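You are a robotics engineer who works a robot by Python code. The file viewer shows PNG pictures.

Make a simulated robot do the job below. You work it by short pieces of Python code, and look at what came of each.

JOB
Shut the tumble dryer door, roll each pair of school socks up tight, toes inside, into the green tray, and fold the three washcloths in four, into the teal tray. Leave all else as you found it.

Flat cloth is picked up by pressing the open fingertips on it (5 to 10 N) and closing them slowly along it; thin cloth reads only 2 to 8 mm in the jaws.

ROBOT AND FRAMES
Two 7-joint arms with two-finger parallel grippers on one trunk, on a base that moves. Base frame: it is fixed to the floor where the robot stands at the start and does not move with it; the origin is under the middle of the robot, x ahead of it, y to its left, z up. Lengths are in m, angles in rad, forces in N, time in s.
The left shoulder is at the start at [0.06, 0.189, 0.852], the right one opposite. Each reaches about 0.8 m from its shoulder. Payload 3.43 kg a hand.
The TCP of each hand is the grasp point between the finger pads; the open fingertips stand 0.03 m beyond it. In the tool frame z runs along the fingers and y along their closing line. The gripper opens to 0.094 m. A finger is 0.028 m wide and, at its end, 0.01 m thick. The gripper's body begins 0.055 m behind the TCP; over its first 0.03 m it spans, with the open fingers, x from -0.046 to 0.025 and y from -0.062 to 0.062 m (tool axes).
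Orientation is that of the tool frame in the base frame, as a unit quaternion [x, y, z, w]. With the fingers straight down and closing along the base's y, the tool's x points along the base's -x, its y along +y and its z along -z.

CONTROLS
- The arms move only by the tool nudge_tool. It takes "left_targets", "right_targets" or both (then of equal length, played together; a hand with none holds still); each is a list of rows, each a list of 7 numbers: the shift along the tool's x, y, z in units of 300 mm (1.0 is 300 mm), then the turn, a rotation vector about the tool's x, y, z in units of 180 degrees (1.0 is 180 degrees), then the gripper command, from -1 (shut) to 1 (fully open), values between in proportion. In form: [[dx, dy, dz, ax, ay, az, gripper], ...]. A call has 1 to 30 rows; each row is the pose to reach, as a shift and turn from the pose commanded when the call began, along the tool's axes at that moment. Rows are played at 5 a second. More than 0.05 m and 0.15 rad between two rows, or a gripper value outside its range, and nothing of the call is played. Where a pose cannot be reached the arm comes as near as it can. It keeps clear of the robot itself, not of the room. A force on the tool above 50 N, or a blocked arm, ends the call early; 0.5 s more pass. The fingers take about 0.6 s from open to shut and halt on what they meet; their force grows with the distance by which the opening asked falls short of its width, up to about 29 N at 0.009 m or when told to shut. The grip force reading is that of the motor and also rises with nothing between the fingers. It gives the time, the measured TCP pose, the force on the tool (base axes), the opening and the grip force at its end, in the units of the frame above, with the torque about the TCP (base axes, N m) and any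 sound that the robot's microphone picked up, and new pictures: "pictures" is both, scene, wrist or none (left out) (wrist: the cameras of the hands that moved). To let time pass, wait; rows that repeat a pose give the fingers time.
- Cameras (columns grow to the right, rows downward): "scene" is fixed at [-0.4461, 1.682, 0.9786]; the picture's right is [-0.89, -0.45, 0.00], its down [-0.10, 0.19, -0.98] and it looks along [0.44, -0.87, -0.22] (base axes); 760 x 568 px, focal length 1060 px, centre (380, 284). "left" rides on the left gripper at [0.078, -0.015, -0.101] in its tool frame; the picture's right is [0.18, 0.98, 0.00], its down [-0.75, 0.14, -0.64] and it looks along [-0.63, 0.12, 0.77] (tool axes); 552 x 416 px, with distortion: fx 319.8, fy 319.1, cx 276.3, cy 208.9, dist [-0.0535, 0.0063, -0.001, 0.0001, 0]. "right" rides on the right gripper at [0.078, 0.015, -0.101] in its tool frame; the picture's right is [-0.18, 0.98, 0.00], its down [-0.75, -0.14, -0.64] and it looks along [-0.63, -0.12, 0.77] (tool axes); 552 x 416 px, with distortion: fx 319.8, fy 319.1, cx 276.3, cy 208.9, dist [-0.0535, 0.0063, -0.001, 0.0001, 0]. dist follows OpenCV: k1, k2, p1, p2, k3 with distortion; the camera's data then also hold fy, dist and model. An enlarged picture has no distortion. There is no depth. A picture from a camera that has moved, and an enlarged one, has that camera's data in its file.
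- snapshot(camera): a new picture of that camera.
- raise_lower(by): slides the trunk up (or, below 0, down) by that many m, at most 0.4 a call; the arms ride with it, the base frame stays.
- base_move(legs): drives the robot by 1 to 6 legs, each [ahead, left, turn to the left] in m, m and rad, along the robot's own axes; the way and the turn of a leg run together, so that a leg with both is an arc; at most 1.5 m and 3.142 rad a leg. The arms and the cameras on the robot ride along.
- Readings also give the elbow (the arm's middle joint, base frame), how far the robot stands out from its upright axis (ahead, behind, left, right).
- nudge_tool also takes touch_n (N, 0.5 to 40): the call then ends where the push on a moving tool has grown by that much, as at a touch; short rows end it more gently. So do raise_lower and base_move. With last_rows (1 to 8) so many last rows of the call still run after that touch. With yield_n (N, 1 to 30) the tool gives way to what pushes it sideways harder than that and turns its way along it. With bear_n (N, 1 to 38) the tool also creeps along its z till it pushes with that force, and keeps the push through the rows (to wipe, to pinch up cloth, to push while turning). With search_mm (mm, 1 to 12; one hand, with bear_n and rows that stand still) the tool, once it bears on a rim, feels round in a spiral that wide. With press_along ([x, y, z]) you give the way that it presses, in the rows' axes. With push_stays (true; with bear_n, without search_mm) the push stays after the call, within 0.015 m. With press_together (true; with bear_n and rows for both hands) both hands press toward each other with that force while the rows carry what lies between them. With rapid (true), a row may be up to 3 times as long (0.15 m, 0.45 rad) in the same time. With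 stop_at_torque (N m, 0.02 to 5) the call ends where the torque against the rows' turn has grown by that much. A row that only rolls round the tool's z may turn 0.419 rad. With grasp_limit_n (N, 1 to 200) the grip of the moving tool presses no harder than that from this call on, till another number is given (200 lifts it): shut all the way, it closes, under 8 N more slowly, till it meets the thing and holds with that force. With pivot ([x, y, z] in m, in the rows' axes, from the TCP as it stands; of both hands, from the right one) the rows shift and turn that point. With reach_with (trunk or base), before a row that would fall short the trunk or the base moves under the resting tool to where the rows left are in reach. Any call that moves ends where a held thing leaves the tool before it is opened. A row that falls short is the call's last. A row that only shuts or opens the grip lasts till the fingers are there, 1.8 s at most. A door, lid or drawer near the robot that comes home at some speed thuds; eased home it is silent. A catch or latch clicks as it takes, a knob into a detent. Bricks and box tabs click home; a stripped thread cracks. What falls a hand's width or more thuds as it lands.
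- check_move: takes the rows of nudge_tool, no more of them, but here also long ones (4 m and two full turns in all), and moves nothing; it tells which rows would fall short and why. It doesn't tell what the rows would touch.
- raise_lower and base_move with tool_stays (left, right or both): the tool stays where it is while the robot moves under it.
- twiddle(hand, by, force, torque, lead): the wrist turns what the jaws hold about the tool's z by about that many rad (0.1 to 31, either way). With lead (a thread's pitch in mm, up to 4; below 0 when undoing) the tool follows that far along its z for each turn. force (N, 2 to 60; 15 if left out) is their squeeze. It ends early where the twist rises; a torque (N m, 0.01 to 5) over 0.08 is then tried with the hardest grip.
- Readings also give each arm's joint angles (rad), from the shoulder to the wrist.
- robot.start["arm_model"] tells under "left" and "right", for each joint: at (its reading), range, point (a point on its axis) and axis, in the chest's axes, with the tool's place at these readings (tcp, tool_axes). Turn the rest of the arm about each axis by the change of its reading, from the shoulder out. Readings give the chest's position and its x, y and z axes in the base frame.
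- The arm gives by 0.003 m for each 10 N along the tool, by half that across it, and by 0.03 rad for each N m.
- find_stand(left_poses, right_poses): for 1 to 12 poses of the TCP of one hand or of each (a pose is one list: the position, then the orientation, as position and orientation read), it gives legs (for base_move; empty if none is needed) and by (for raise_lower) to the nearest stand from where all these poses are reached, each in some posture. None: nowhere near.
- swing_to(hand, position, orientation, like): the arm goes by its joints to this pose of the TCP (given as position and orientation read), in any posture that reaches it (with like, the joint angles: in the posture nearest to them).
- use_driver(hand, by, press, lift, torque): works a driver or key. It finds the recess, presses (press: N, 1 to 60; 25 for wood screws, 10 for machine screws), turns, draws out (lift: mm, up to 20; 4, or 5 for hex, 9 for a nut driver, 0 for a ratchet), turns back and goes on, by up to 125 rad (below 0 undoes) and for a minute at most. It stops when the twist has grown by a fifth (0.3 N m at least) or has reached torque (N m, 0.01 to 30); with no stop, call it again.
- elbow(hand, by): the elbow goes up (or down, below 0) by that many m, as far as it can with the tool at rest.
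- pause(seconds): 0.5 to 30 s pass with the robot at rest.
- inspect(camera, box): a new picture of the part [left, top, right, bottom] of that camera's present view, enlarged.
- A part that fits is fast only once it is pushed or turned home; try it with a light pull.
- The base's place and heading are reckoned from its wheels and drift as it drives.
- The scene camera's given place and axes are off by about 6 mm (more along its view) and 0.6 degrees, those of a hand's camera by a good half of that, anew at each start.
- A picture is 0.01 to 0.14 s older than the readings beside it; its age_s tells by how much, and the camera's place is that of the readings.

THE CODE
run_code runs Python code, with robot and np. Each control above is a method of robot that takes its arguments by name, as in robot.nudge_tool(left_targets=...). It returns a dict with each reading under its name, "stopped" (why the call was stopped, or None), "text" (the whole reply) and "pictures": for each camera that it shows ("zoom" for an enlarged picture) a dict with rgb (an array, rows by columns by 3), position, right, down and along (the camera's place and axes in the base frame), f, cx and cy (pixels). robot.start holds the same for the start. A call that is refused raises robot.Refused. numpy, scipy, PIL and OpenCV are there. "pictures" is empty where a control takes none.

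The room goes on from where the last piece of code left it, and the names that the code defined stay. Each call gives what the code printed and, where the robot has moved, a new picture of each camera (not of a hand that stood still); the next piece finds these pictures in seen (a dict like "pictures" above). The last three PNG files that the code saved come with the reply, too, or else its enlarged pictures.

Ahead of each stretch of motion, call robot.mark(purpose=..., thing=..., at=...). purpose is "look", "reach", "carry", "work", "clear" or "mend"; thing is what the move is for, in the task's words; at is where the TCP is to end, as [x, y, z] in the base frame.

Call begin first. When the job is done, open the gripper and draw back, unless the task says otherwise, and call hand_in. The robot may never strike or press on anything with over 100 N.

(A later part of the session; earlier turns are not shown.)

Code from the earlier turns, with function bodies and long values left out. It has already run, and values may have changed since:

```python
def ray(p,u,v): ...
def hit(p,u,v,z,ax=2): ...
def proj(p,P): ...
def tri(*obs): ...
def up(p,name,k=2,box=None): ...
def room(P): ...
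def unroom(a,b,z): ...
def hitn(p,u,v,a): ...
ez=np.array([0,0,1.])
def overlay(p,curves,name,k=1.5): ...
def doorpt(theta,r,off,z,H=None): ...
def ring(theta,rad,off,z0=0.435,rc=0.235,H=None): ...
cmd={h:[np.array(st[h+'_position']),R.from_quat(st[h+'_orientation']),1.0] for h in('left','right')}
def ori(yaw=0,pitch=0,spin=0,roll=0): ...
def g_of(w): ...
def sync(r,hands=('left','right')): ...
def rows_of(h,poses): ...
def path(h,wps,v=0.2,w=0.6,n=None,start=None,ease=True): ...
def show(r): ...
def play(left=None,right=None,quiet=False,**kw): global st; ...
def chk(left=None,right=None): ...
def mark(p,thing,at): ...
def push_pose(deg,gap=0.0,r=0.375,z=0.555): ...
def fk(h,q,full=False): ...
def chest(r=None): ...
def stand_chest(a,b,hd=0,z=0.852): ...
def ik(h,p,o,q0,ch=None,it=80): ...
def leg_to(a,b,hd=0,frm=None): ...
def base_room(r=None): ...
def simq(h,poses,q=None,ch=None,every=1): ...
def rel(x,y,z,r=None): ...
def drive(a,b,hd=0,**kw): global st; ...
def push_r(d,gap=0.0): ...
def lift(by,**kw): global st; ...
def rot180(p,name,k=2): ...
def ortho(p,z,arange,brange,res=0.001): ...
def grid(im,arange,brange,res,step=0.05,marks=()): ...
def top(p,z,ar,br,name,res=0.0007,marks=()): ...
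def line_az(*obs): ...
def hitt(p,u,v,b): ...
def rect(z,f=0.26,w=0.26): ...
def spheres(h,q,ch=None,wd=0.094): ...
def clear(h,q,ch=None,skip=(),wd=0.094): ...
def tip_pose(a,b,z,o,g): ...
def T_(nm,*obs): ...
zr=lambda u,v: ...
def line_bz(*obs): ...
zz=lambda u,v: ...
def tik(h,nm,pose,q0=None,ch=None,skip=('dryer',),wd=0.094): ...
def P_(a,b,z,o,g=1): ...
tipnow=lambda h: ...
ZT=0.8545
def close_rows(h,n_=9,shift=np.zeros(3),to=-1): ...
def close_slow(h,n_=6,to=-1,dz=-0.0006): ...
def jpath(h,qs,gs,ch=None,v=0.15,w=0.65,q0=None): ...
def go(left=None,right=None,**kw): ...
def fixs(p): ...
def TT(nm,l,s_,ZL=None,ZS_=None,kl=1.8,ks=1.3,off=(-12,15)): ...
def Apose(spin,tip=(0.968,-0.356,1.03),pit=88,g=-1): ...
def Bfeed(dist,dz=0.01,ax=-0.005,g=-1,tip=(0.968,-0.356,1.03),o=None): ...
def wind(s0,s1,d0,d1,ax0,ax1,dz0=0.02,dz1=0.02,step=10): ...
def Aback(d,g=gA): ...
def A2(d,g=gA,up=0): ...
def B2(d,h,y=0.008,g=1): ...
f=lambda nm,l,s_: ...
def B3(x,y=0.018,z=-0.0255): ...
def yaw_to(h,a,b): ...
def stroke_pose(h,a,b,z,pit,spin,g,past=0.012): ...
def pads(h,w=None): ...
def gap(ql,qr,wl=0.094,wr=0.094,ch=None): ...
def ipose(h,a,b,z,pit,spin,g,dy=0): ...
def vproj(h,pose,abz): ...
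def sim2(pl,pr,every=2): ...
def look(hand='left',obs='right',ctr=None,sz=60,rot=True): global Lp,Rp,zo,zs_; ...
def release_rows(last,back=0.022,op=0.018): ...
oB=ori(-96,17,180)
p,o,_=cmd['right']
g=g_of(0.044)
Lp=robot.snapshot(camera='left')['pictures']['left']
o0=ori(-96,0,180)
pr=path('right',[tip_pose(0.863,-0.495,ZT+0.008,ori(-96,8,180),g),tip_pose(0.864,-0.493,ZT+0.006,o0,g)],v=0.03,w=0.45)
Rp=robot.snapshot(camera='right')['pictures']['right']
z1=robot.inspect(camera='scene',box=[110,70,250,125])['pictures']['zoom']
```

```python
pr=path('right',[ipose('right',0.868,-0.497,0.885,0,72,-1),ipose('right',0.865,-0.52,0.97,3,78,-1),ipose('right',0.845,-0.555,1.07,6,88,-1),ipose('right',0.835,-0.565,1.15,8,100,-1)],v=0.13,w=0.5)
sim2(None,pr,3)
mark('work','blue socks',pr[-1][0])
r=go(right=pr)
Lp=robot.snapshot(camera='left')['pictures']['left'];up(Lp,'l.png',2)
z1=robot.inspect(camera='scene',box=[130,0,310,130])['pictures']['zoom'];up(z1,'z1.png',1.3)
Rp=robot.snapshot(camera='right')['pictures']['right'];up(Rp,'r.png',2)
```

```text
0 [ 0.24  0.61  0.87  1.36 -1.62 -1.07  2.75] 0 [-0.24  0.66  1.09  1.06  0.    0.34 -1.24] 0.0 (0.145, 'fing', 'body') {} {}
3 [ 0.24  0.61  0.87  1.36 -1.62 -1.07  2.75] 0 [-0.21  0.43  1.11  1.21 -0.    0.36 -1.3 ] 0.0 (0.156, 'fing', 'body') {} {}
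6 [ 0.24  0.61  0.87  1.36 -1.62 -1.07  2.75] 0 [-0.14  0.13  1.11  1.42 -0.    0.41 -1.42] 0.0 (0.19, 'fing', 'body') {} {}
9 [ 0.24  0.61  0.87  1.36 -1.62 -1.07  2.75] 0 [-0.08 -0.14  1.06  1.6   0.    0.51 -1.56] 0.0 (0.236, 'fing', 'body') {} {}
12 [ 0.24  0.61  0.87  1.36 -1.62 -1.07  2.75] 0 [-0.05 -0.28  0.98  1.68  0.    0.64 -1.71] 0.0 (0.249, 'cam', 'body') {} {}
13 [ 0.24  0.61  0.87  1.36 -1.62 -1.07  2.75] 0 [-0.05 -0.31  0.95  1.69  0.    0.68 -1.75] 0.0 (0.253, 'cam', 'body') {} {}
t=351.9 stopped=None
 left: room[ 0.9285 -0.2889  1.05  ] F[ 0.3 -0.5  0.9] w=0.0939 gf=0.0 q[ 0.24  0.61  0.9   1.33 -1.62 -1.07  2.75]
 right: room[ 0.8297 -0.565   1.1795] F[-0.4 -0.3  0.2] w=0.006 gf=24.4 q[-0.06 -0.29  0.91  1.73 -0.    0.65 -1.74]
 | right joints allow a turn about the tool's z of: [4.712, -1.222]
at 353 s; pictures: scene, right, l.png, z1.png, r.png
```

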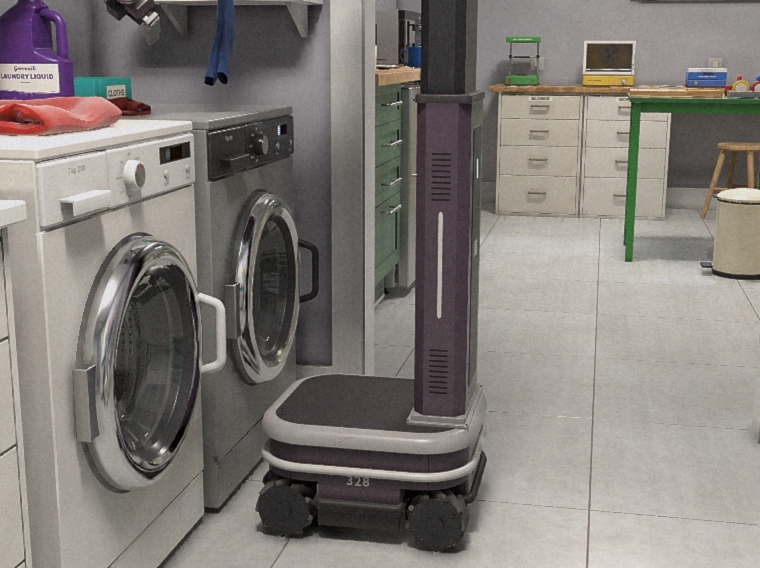

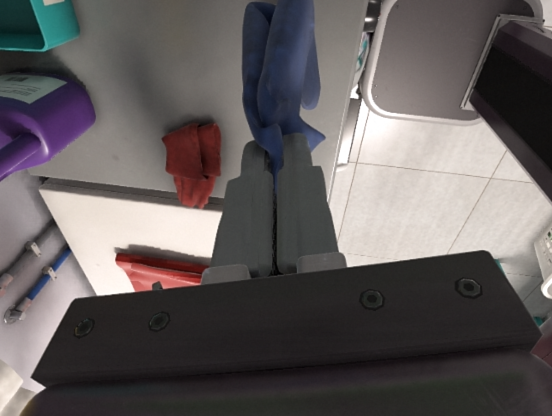

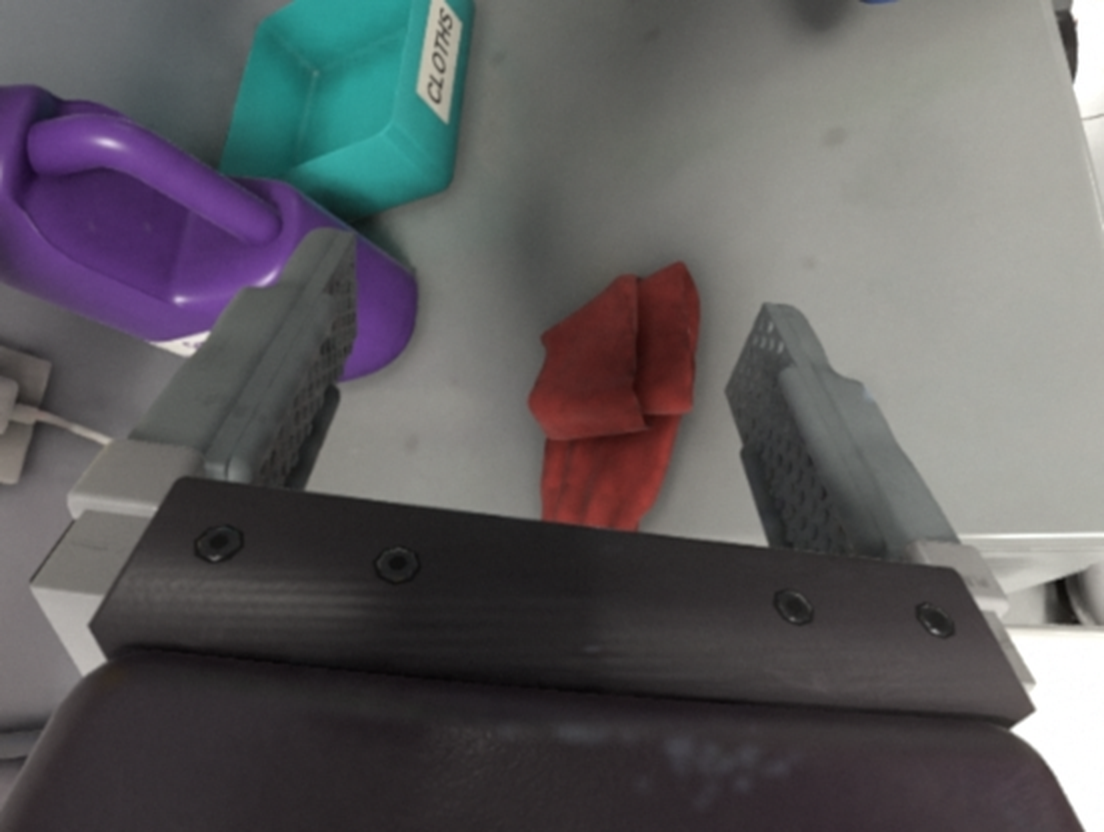

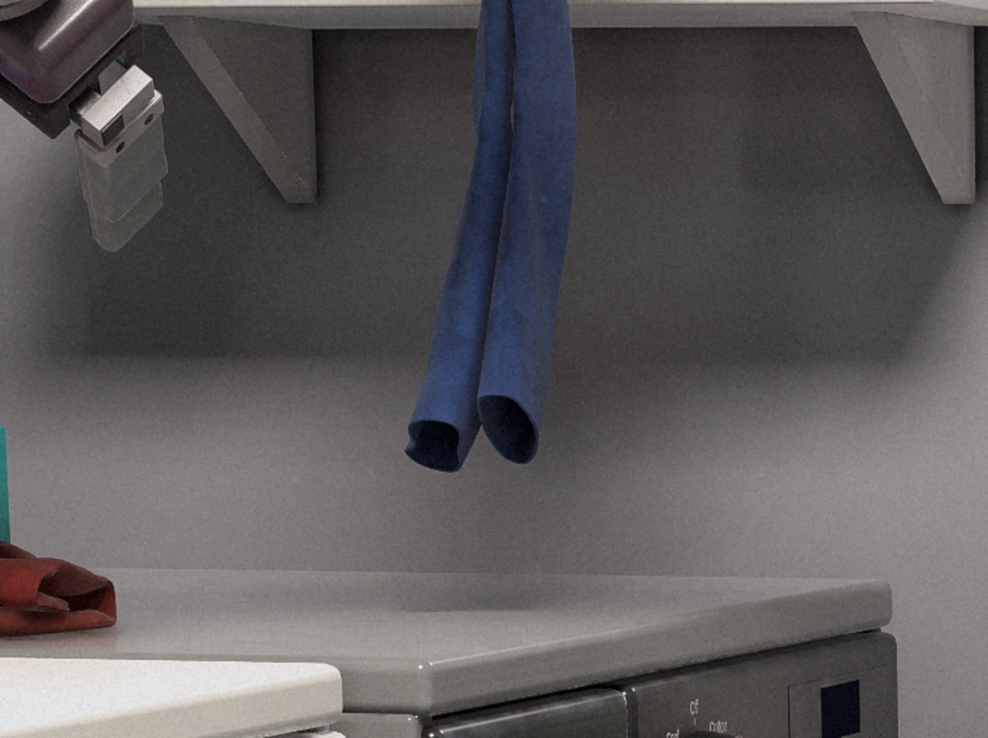

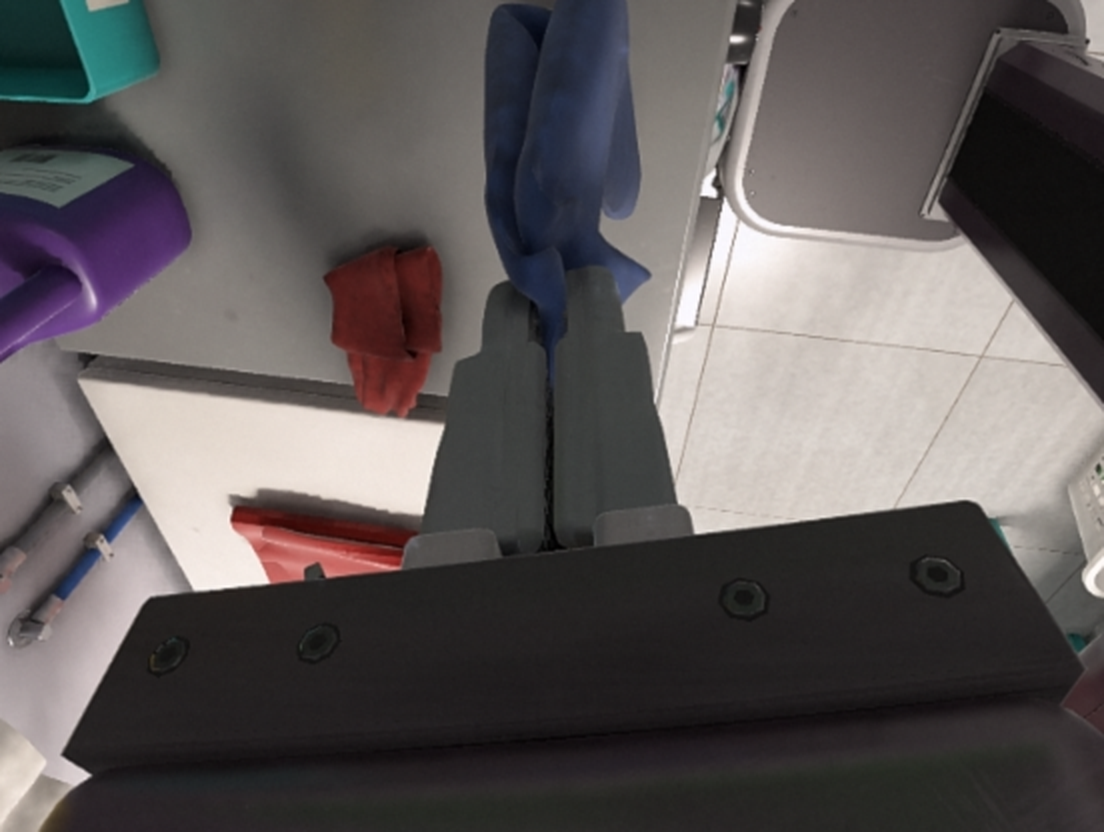

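```python
zs=fixs(z1);print(room(hitt(zs,435/1.3,465/1.3,-0.54)),room(hitt(zs,515/1.3,460/1.3,-0.54)))
pr=path('right',[ipose('right',0.765,-0.565,1.125,0,97,-1),ipose('right',0.74,-0.565,1.075,-2,95,-1),ipose('right',0.80,-0.563,1.055,2,94,-1),ipose('right',0.90,-0.558,1.01,12,92,-1),ipose('right',0.985,-0.552,0.95,30,90,-1),ipose('right',1.035,-0.548,0.915,48,90,-1)],v=0.12,w=0.55)
sim2(None,pr,3);chk(right=pr)
```

```text
[ 0.8641 -0.54    0.9152] [ 0.8299 -0.54    0.9174]
0 [ 0.24  0.61  0.9   1.33 -1.62 -1.07  2.75] 0 [-0.06 -0.31  0.91  1.76 -0.    0.66 -1.73] 0.0 (0.252, 'cam', 'body') {} {}
3 [ 0.24  0.61  0.9   1.33 -1.62 -1.07  2.75] 0 [-0.07 -0.31  0.88  1.91 -0.    0.65 -1.7 ] 0.0 (0.251, 'cam', 'body') {} {}
6 [ 0.24  0.61  0.9   1.33 -1.62 -1.07  2.75] 0 [-0.08 -0.28  0.99  1.96  0.    0.5  -1.66] 0.0 (0.251, 'cam', 'body') {} {}
9 [ 0.24  0.61  0.9   1.33 -1.62 -1.07  2.75] 0 [-0.07 -0.09  1.02  1.74  0.    0.43 -1.64] 0.0 (0.24, 'cam', 'body') {} {}
12 [ 0.24  0.61  0.9   1.33 -1.62 -1.07  2.75] 0 [-0.06  0.12  1.04  1.52  0.    0.3  -1.62] 0.0 (0.213, 'fing', 'body') {} {}
15 [ 0.24  0.61  0.9   1.33 -1.62 -1.07  2.75] 0 [-0.06  0.31  1.08  1.33  0.03  0.06 -1.62] 0.0 (0.198, 'fing', 'body') {} {}
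18 [ 0.24  0.61  0.9   1.33 -1.62 -1.07  2.75] 0 [-0.06  0.49  1.14  1.15 -0.   -0.2  -1.57] 0.0 (0.196, 'fing', 'body') {} {}
21 [ 0.24  0.61  0.9   1.33 -1.62 -1.07  2.75] 0 [-0.06  0.66  1.18  1.   -0.   -0.47 -1.57] 0.0 (0.198, 'fing', 'body') {} {}
22 [ 0.24  0.61  0.9   1.33 -1.62 -1.07  2.75] 0 [-0.06  0.73  1.18  0.95 -0.   -0.55 -1.57] 0.0 (0.2, 'fing', 'body') {} {}
every row is in reach
at 353 s; pictures: scene
```

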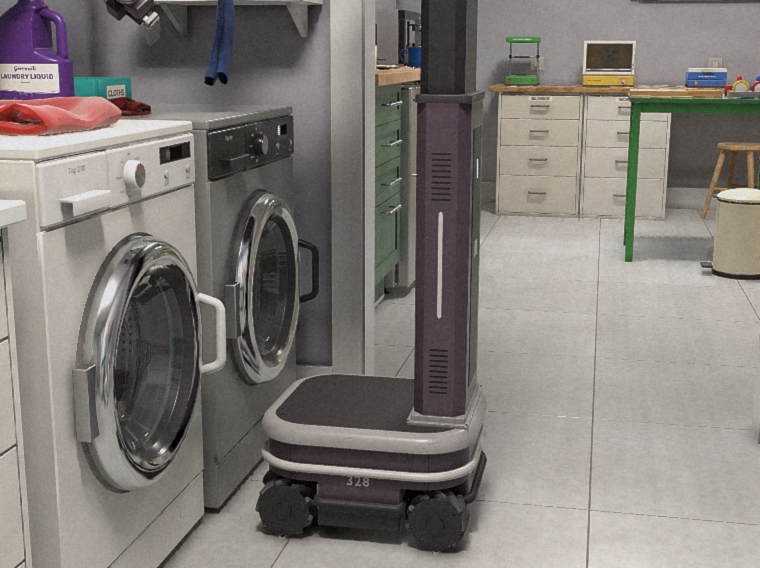

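```python
pr=path('right',[ipose('right',0.755,-0.565,1.125,0,97,-1),ipose('right',0.732,-0.565,1.075,-2,95,-1),ipose('right',0.80,-0.563,1.057,2,94,-1),ipose('right',0.90,-0.558,1.01,12,92,-1),ipose('right',0.985,-0.552,0.95,30,90,-1),ipose('right',1.03,-0.548,0.915,48,90,-1)],v=0.11,w=0.55)
mark('work','blue socks',pr[-1][0])
r=go(right=pr)
Lp=robot.snapshot(camera='left')['pictures']['left'];up(Lp,'l.png',2)
z1=robot.inspect(camera='scene',box=[100,55,260,130])['pictures']['zoom'];up(z1,'z1.png',1.3)
top(Lp,0.865,(0.75,1.13),(-0.66,-0.36),'t.png',res=0.0005)
```

```text
t=358.6 stopped=None
 left: room[ 0.9285 -0.2889  1.05  ] F[ 0.2 -0.4  0.8] w=0.0939 gf=0.1 q[ 0.24  0.61  0.9   1.33 -1.62 -1.07  2.75]
 right: room[ 1.0065 -0.5495  0.9345] F[-2.  -0.1 -0.8] w=0.006 gf=25.1 q[-0.06  0.73  1.14  1.03 -0.01 -0.59 -1.57]
 | right joints allow a turn about the tool's z of: [4.538, -1.396]
at 359 s; pictures: scene, right, l.png, z1.png, t.png
```

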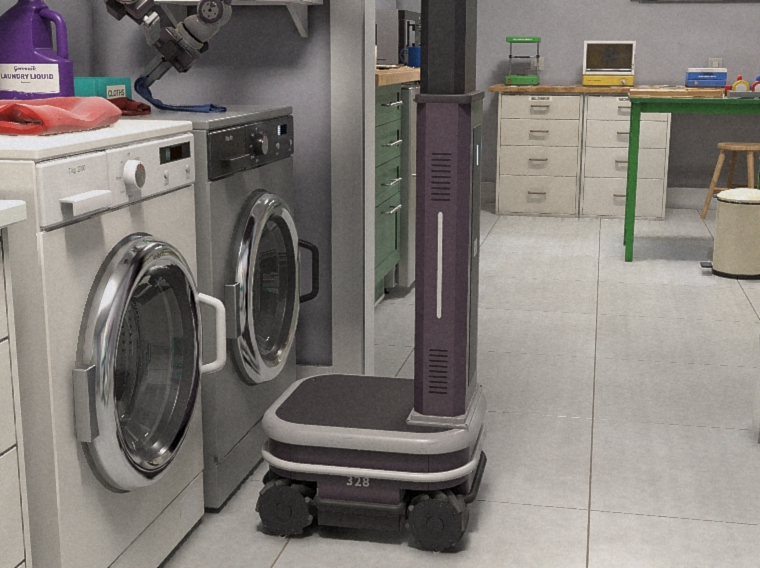

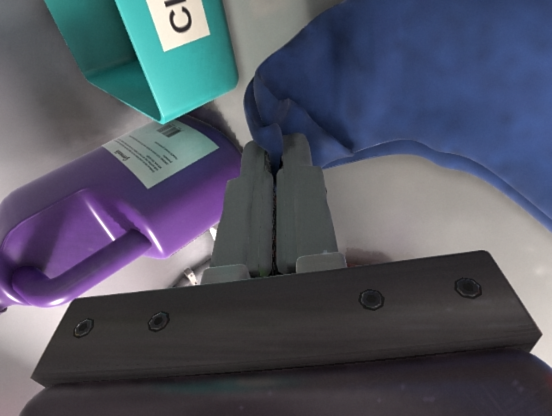

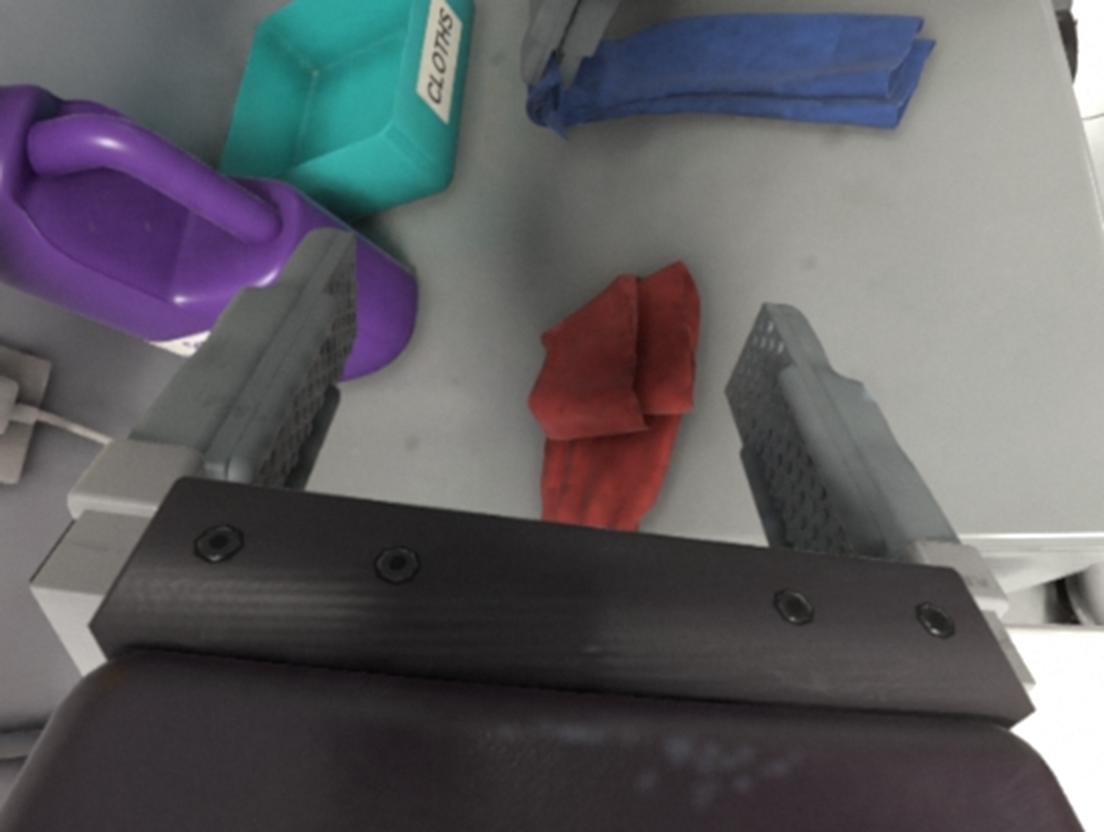

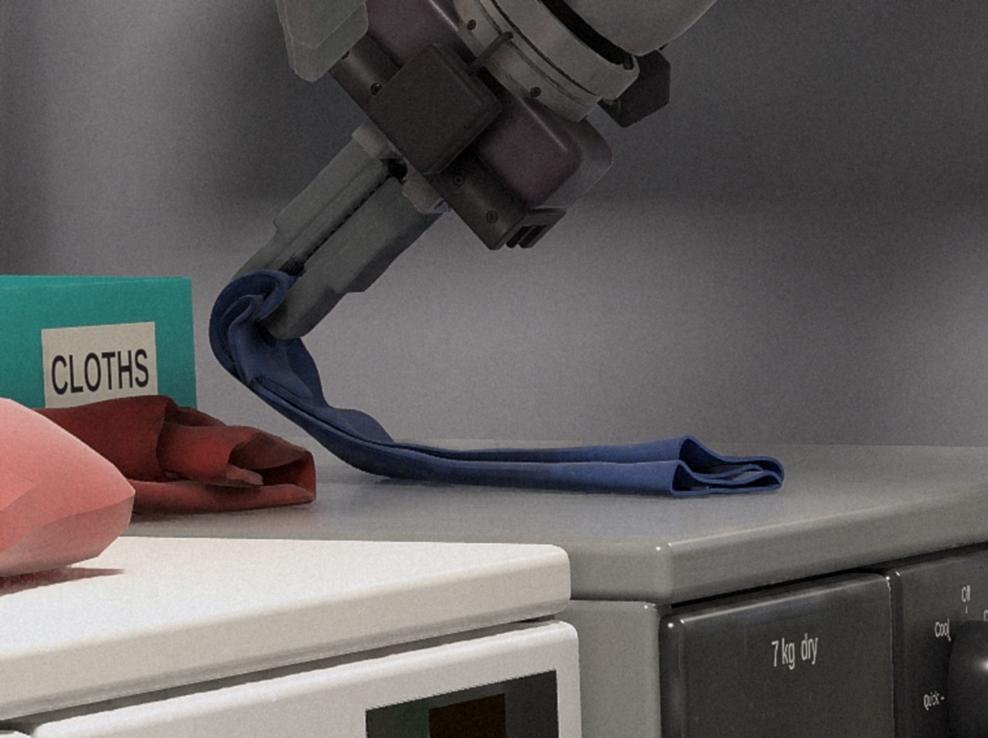

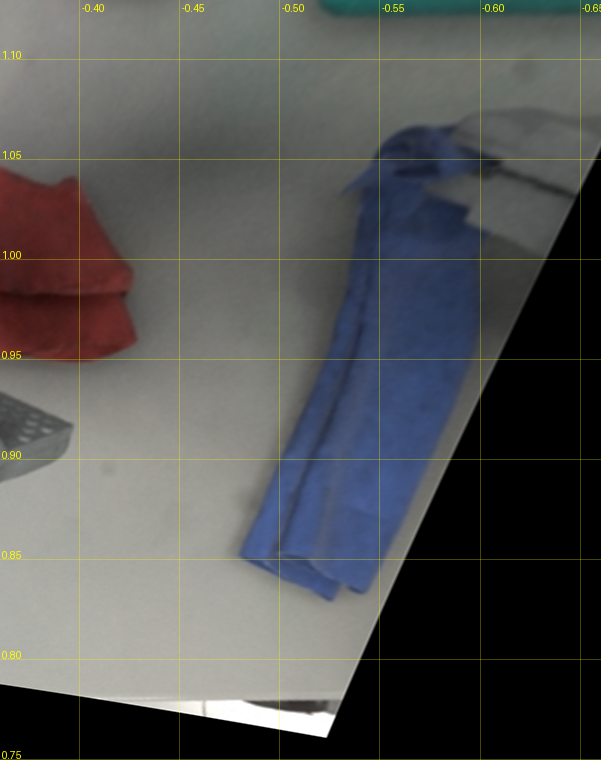

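```python
pr=path('right',[ipose('right',1.022,-0.549,ZT+0.054,68,90,-1),ipose('right',1.004,-0.551,ZT+0.042,66,90,-1,-5),ipose('right',0.992,-0.552,ZT+0.032,60,90,-1,-10)],v=0.04,w=0.45)
sim2(None,pr,3)
mark('work','blue socks',pr[-1][0])
r=go(right=pr)
def look2(ctr,box=[100,65,240,125],sz=50):
    global Lp,Rp,zo,zs_
    Lp=robot.snapshot(camera='left')['pictures']['left'];Rp=robot.snapshot(camera='right')['pictures']['right'];up(Rp,'h.png',1.8)
    u,v=np.ravel(proj(Lp,unroom(ctr[0],ctr[1],0.875)))[:2]
    u=float(np.clip(u,sz*1.33,552-sz*1.33));v=float(np.clip(v,sz,416-sz))
    zo=robot.inspect(camera='left',box=[int(u-sz*1.33),int(v-sz),int(u+sz*1.33),int(v+sz)])['pictures']['zoom'];up(zo,'o.png',1.8)
    zs_=robot.inspect(camera='scene',box=box)['pictures']['zoom'];up(zs_,'s.png',1.3)
    print('tip',tipnow('right'))
look2((0.98,-0.55))
```

```text
0 [ 0.24  0.61  0.9   1.33 -1.62 -1.07  2.75] 0 [-0.06  0.76  1.16  1.01 -0.   -0.67 -1.57] 0.0 (0.202, 'fing', 'body') {} {}
3 [ 0.24  0.61  0.9   1.33 -1.62 -1.07  2.75] 0 [-0.06  0.87  1.23  0.92 -0.   -0.99 -1.57] 0.0 (0.207, 'fing', 'body') {} {}
6 [ 0.24  0.61  0.9   1.33 -1.62 -1.07  2.75] 0 [-0.12  0.93  1.27  0.88  0.13 -1.1  -1.58] 0.0 (0.2, 'fing', 'body') {} {}
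9 [ 0.24  0.61  0.9   1.33 -1.62 -1.07  2.75] 0 [-0.19  0.89  1.26  0.94  0.31 -1.   -1.59] 0.0 (0.193, 'fing', 'body') {} {}
t=361.7 stopped=None
 left: room[ 0.9286 -0.2887  1.0499] F[ 0.1 -0.4  0.8] w=0.0939 gf=0.1 q[ 0.24  0.61  0.9   1.33 -1.62 -1.07  2.75]
 right: room[ 0.966  -0.5498  0.9009] F[-2.  -0.4 -0.6] w=0.006 gf=24.6 q[-0.18  0.89  1.26  0.95  0.3  -1.01 -1.59]
 | right joints allow a turn about the tool's z of: [4.538, -1.396]
tip [ 0.9919 -0.5526  0.886 ]
at 362 s; pictures: scene, right, h.png, o.png, s.png
```

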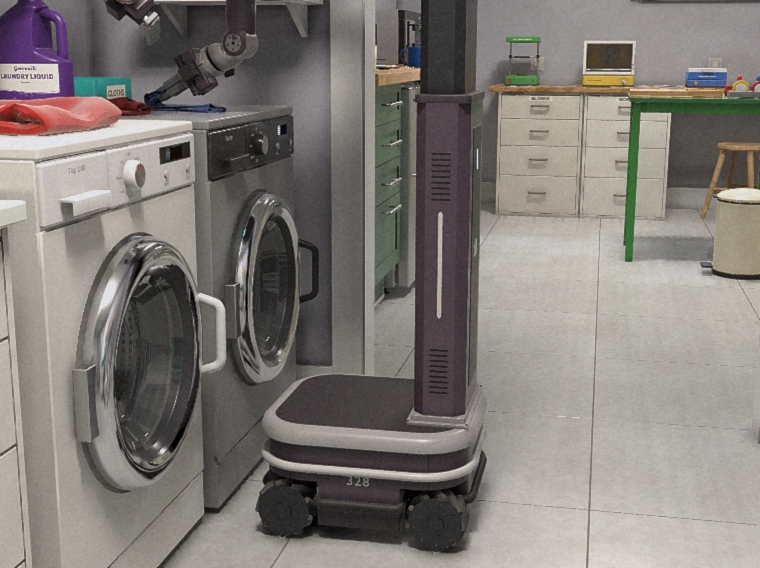

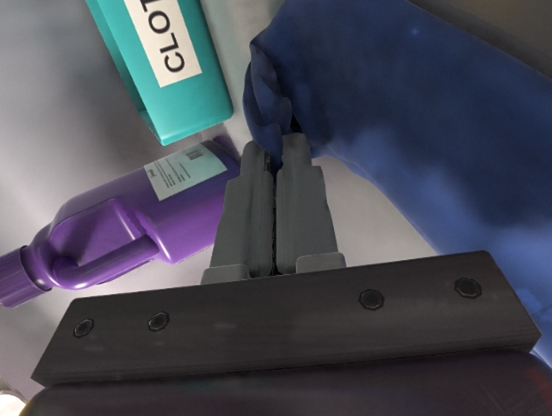

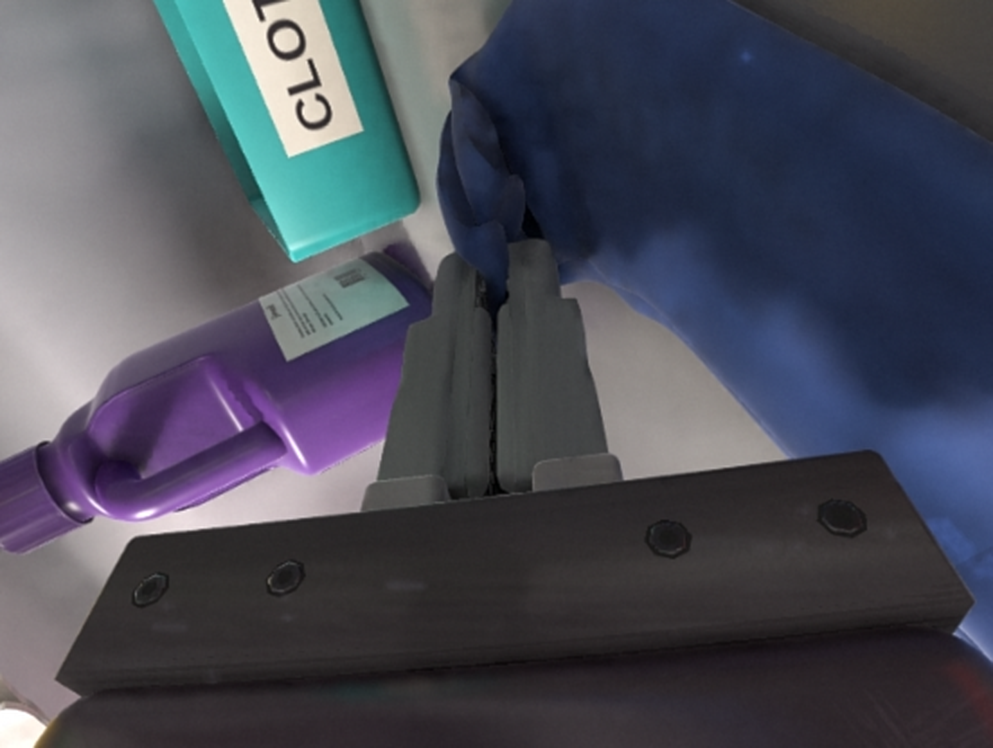

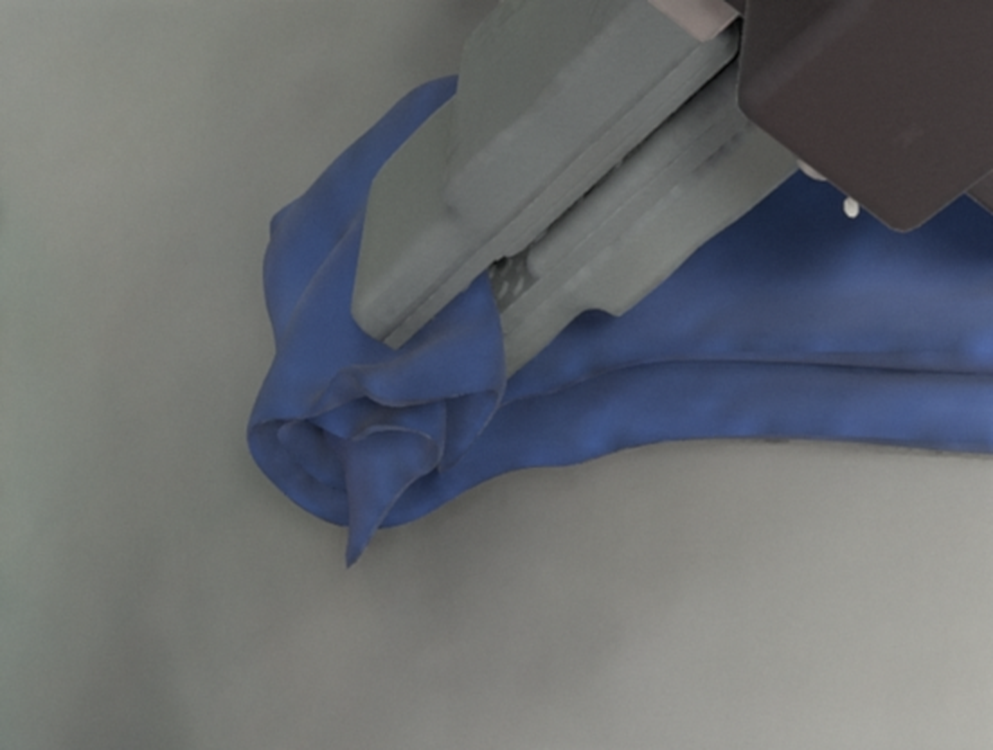

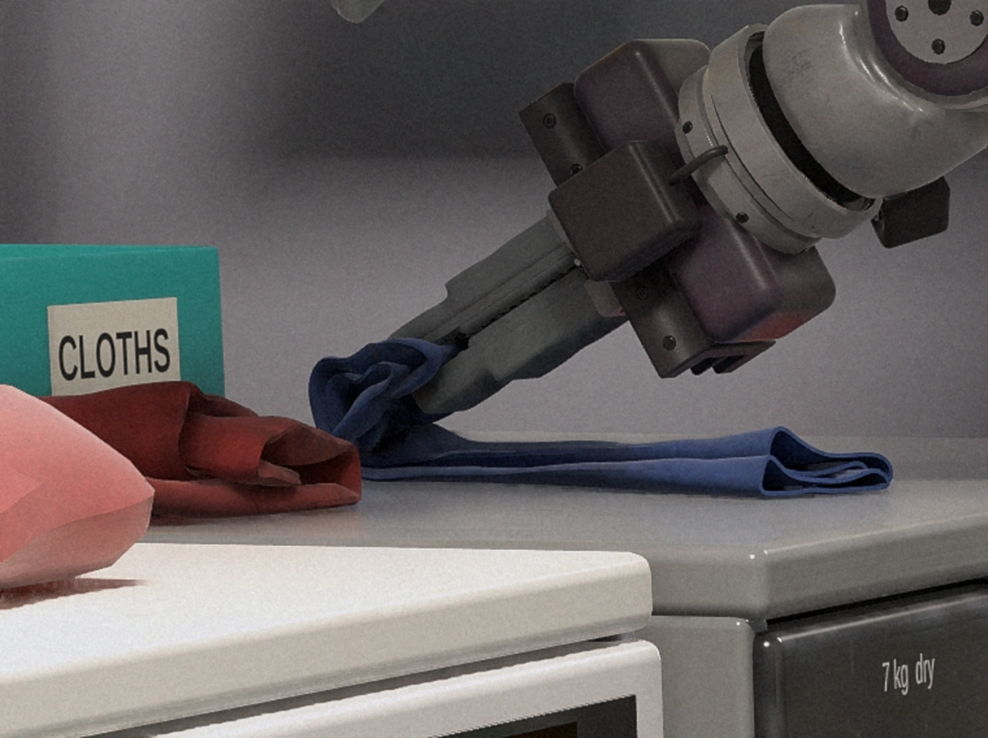

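```python
pr=path('right',[ipose('right',0.975,-0.558,ZT+0.025,56,90,-1,-17)],v=0.03,w=0.4)
rr,p1,hv=release_rows(pr[-1],op=0.018);pr+=rr;o=pr[-1][1]
pr+=path('right',[(p1-hv*0.028+ez*0.001,o,g_of(0.018)),(p1-hv*0.04+ez*0.022,o,g_of(0.03))],v=0.05,start=pr[-1])
mark('clear','blue socks',pr[-1][0])
r=go(right=pr)
look2((0.97,-0.55))
```

```text
t=364.9 stopped=None
 left: room[ 0.9285 -0.2886  1.0499] F[ 0.  -0.5  0.9] w=0.0939 gf=0.0 q[ 0.24  0.61  0.9   1.33 -1.62 -1.07  2.75]
 right: room[ 0.9129 -0.5437  0.9203] F[-2.  -0.5 -0.4] w=0.0303 gf=0.0 q[-0.32  0.7   1.33  1.15  0.54 -1.02 -1.54]
 | right joints allow a turn about the tool's z of: [4.538, -1.396]
tip [ 0.9371 -0.5496  0.9035]
at 365 s; pictures: scene, right, h.png, o.png, s.png
```

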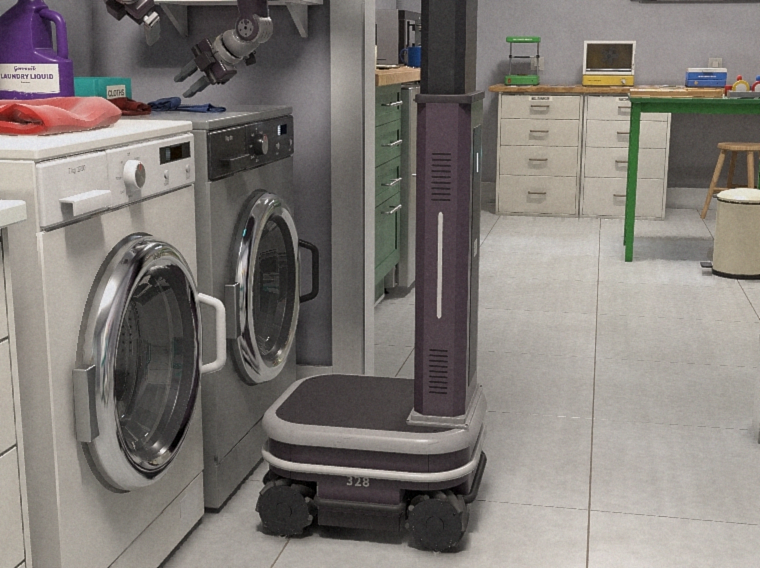

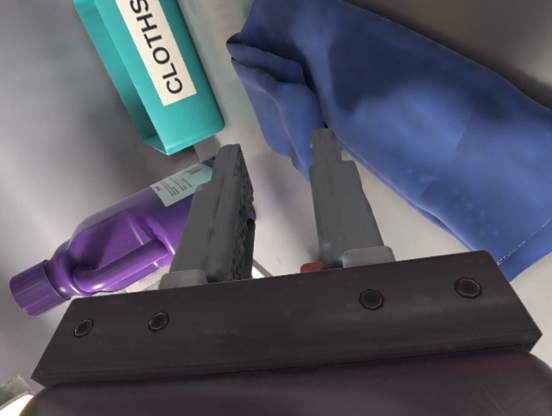

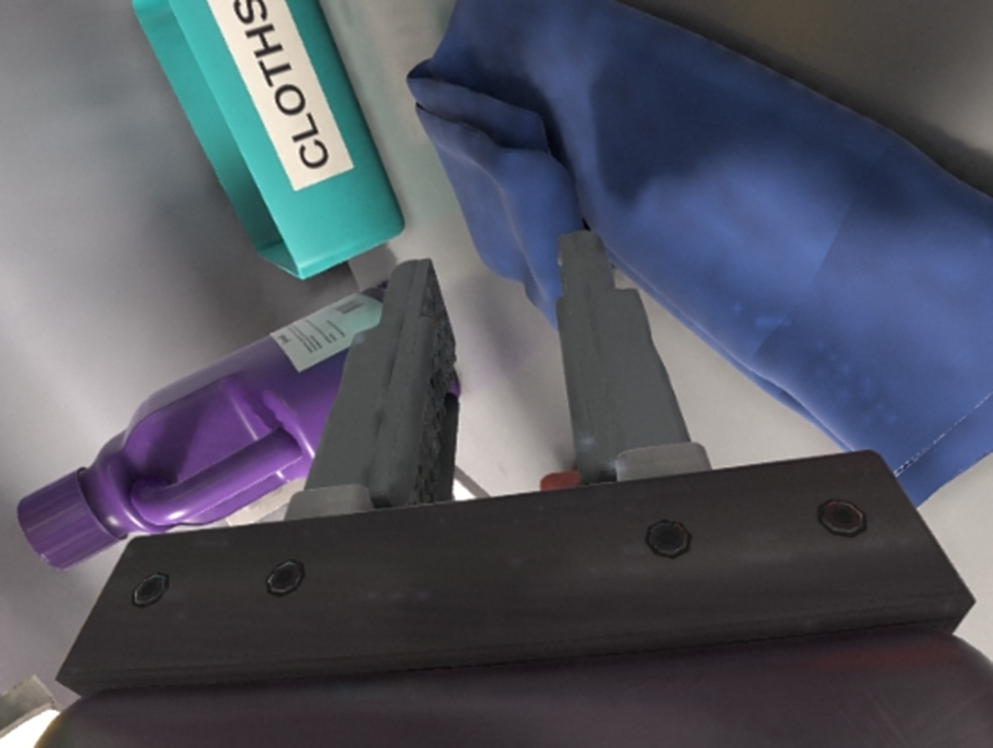

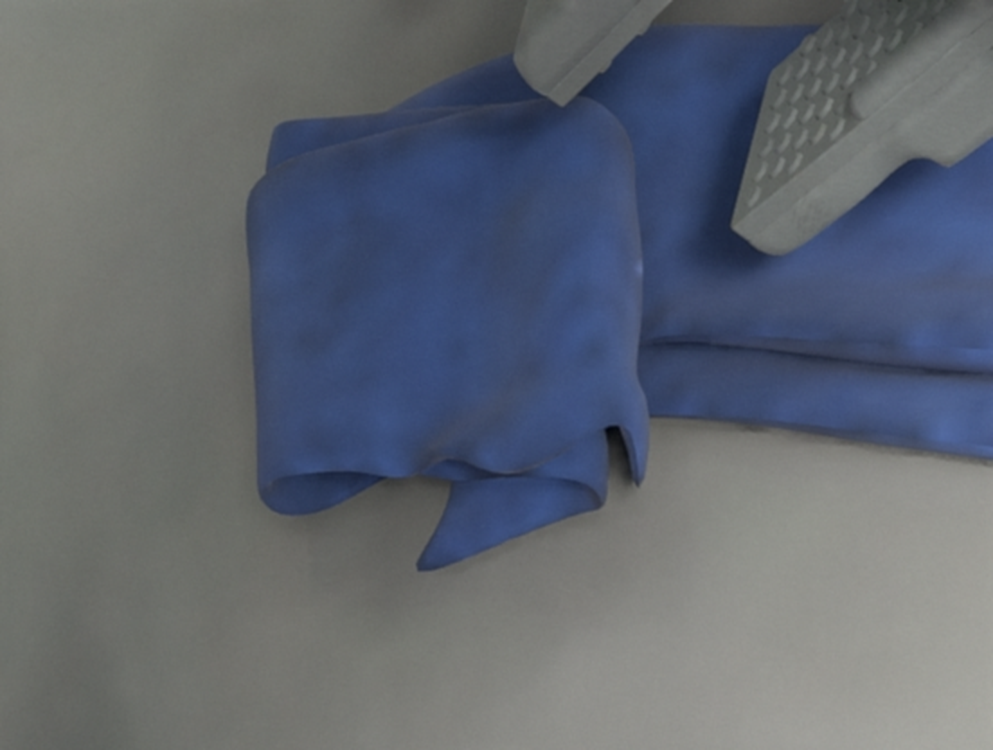

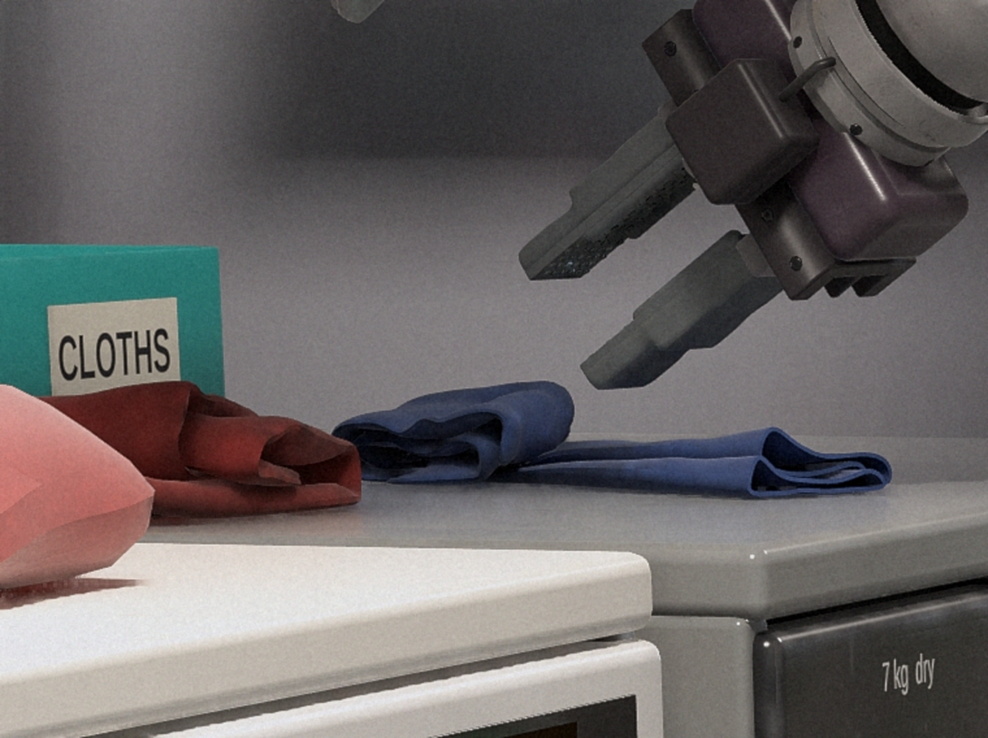

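```python
top(Lp,0.877,(0.8,1.06),(-0.65,-0.44),'t.png',res=0.0003)
g=g_of(0.036)
pr=path('right',[ipose('right',0.955,-0.552,0.908,42,84,g),ipose('right',0.972,-0.555,0.903,15,78,g),ipose('right',0.979,-0.557,0.896,-4,75,g)],v=0.08,w=0.65)
sim2(None,pr,3)
mark('reach','blue socks',pr[-1][0])
r=go(right=pr)
look2((0.97,-0.55))
top(Rp,0.877,(0.8,1.06),(-0.65,-0.44),'t2.png',res=0.0003)
top(Lp,0.877,(0.8,1.06),(-0.65,-0.44),'t.png',res=0.0003)
```

```text
0 [ 0.24  0.61  0.9   1.33 -1.62 -1.07  2.75] 0 [-0.26  0.66  1.32  1.18  0.44 -0.94 -1.55] 0.0 (0.186, 'fing', 'body') {} {}
3 [ 0.24  0.61  0.9   1.33 -1.62 -1.07  2.75] 0 [-0.07  0.57  1.23  1.23 -0.   -0.59 -1.46] 0.0 (0.206, 'fing', 'body') {} {}
6 [ 0.24  0.61  0.9   1.33 -1.62 -1.07  2.75] 0 [-0.06  0.7   0.93  1.12 -0.01  0.07 -1.36] 0.0 (0.198, 'fing', 'body') {} {}
9 [ 0.24  0.61  0.9   1.33 -1.62 -1.07  2.75] 0 [-0.05  0.96  0.67  0.91 -0.    0.6  -1.32] 0.0 (0.201, 'fing', 'body') {} {}
10 [ 0.24  0.61  0.9   1.33 -1.62 -1.07  2.75] 0 [-0.05  1.05  0.6   0.83  0.    0.73 -1.31] 0.0 (0.2, 'fing', 'body') {} {}
t=368.5 stopped=None
 left: room[ 0.9287 -0.2889  1.0498] F[ 0.1 -0.6  0.7] w=0.0939 gf=0.0 q[ 0.24  0.59  0.95  1.28 -1.62 -1.07  2.76]
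 right: room[ 0.9806 -0.5576  0.925 ] F[0.2 0.1 0.7] w=0.0363 gf=0.1 q[-0.05  1.09  0.48  0.95 -0.    0.69 -1.31]
 | right joints allow a turn about the tool's z of: [4.189, -1.571]
tip [ 0.9785 -0.5577  0.8951]
at 369 s; pictures: scene, right, s.png, t2.png, t.png
```

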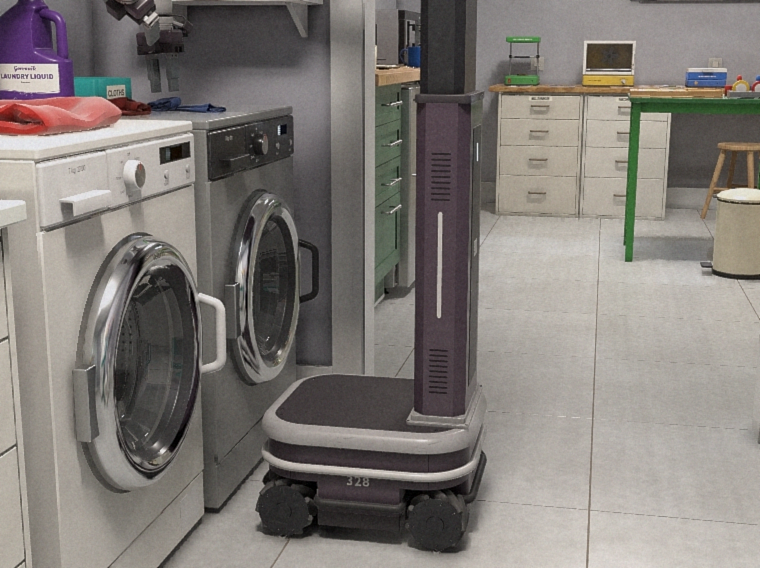

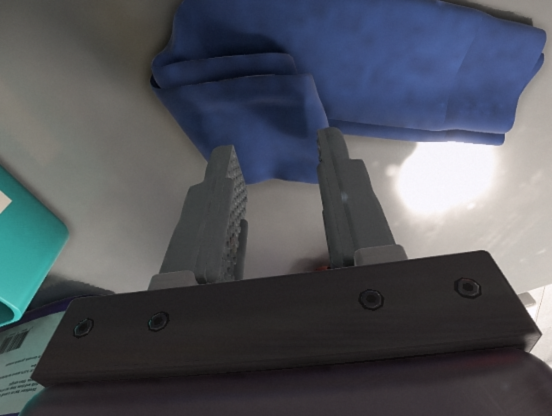

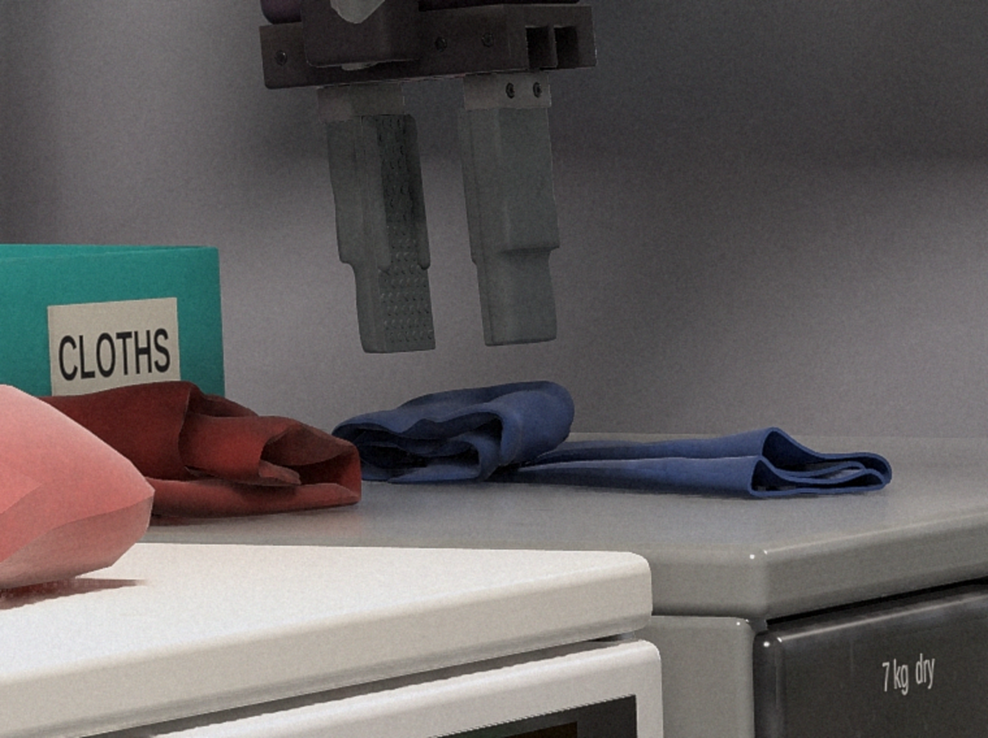

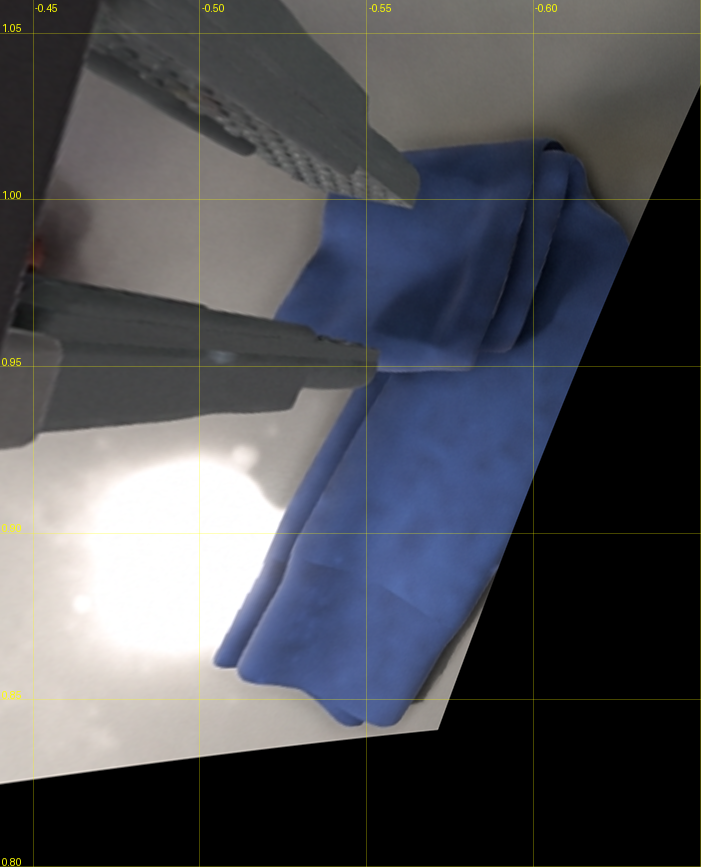

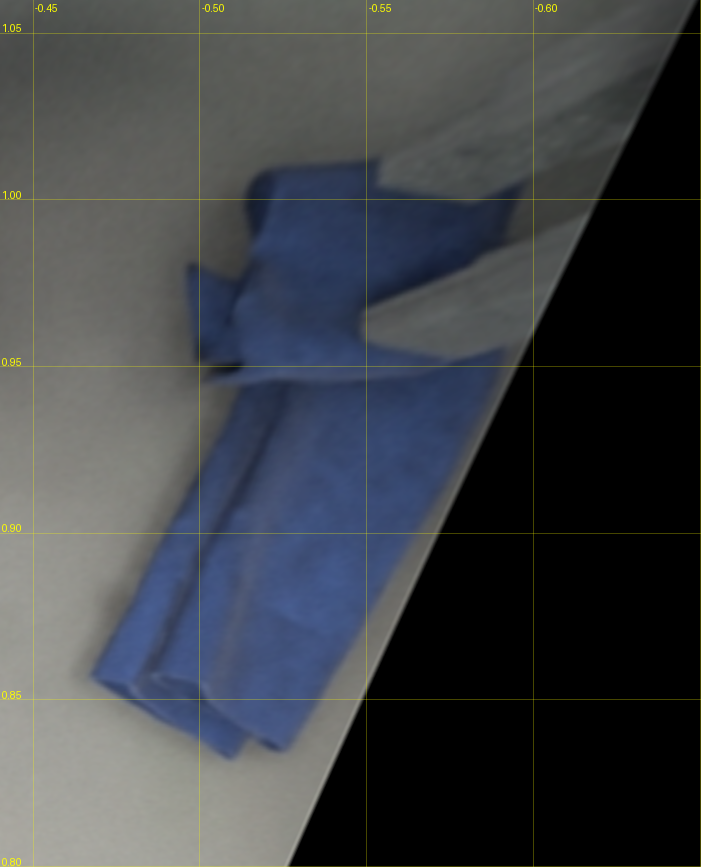

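```python
g=g_of(0.036)
pr=path('right',[ipose('right',0.985,-0.562,0.885,-4,80,g),ipose('right',0.985,-0.562,ZT+0.0085,-4,81,g)],v=0.045)
e=ipose('right',0.970,-0.560,ZT+0.009,-4,81,-1);s=pr[-1]
pr+=[(s[0]+(e[0]-s[0])*u,s[1],g+(-1-g)*u) for u in (0.25,0.5,0.75,1,1)]
mark('reach','blue socks',pr[-1][0])
r=go(right=pr)
look2((0.97,-0.55))
```

```text
t=370.7 stopped=None
 left: room[ 0.9285 -0.2888  1.0499] F[ 0.  -0.5  0.7] w=0.0939 gf=0.0 q[ 0.24  0.59  0.95  1.28 -1.62 -1.07  2.76]
 right: room[ 0.9709 -0.5599  0.8936] F[ 0.4 -0.3  2. ] w=0.0063 gf=24.2 q[-0.05  1.15  0.5   0.92 -0.01  0.63 -1.4 ]
 | right joints allow a turn about the tool's z of: [4.363, -1.571]
tip [ 0.9689 -0.5602  0.8637]
at 371 s; pictures: scene, right, h.png, o.png, s.png
```

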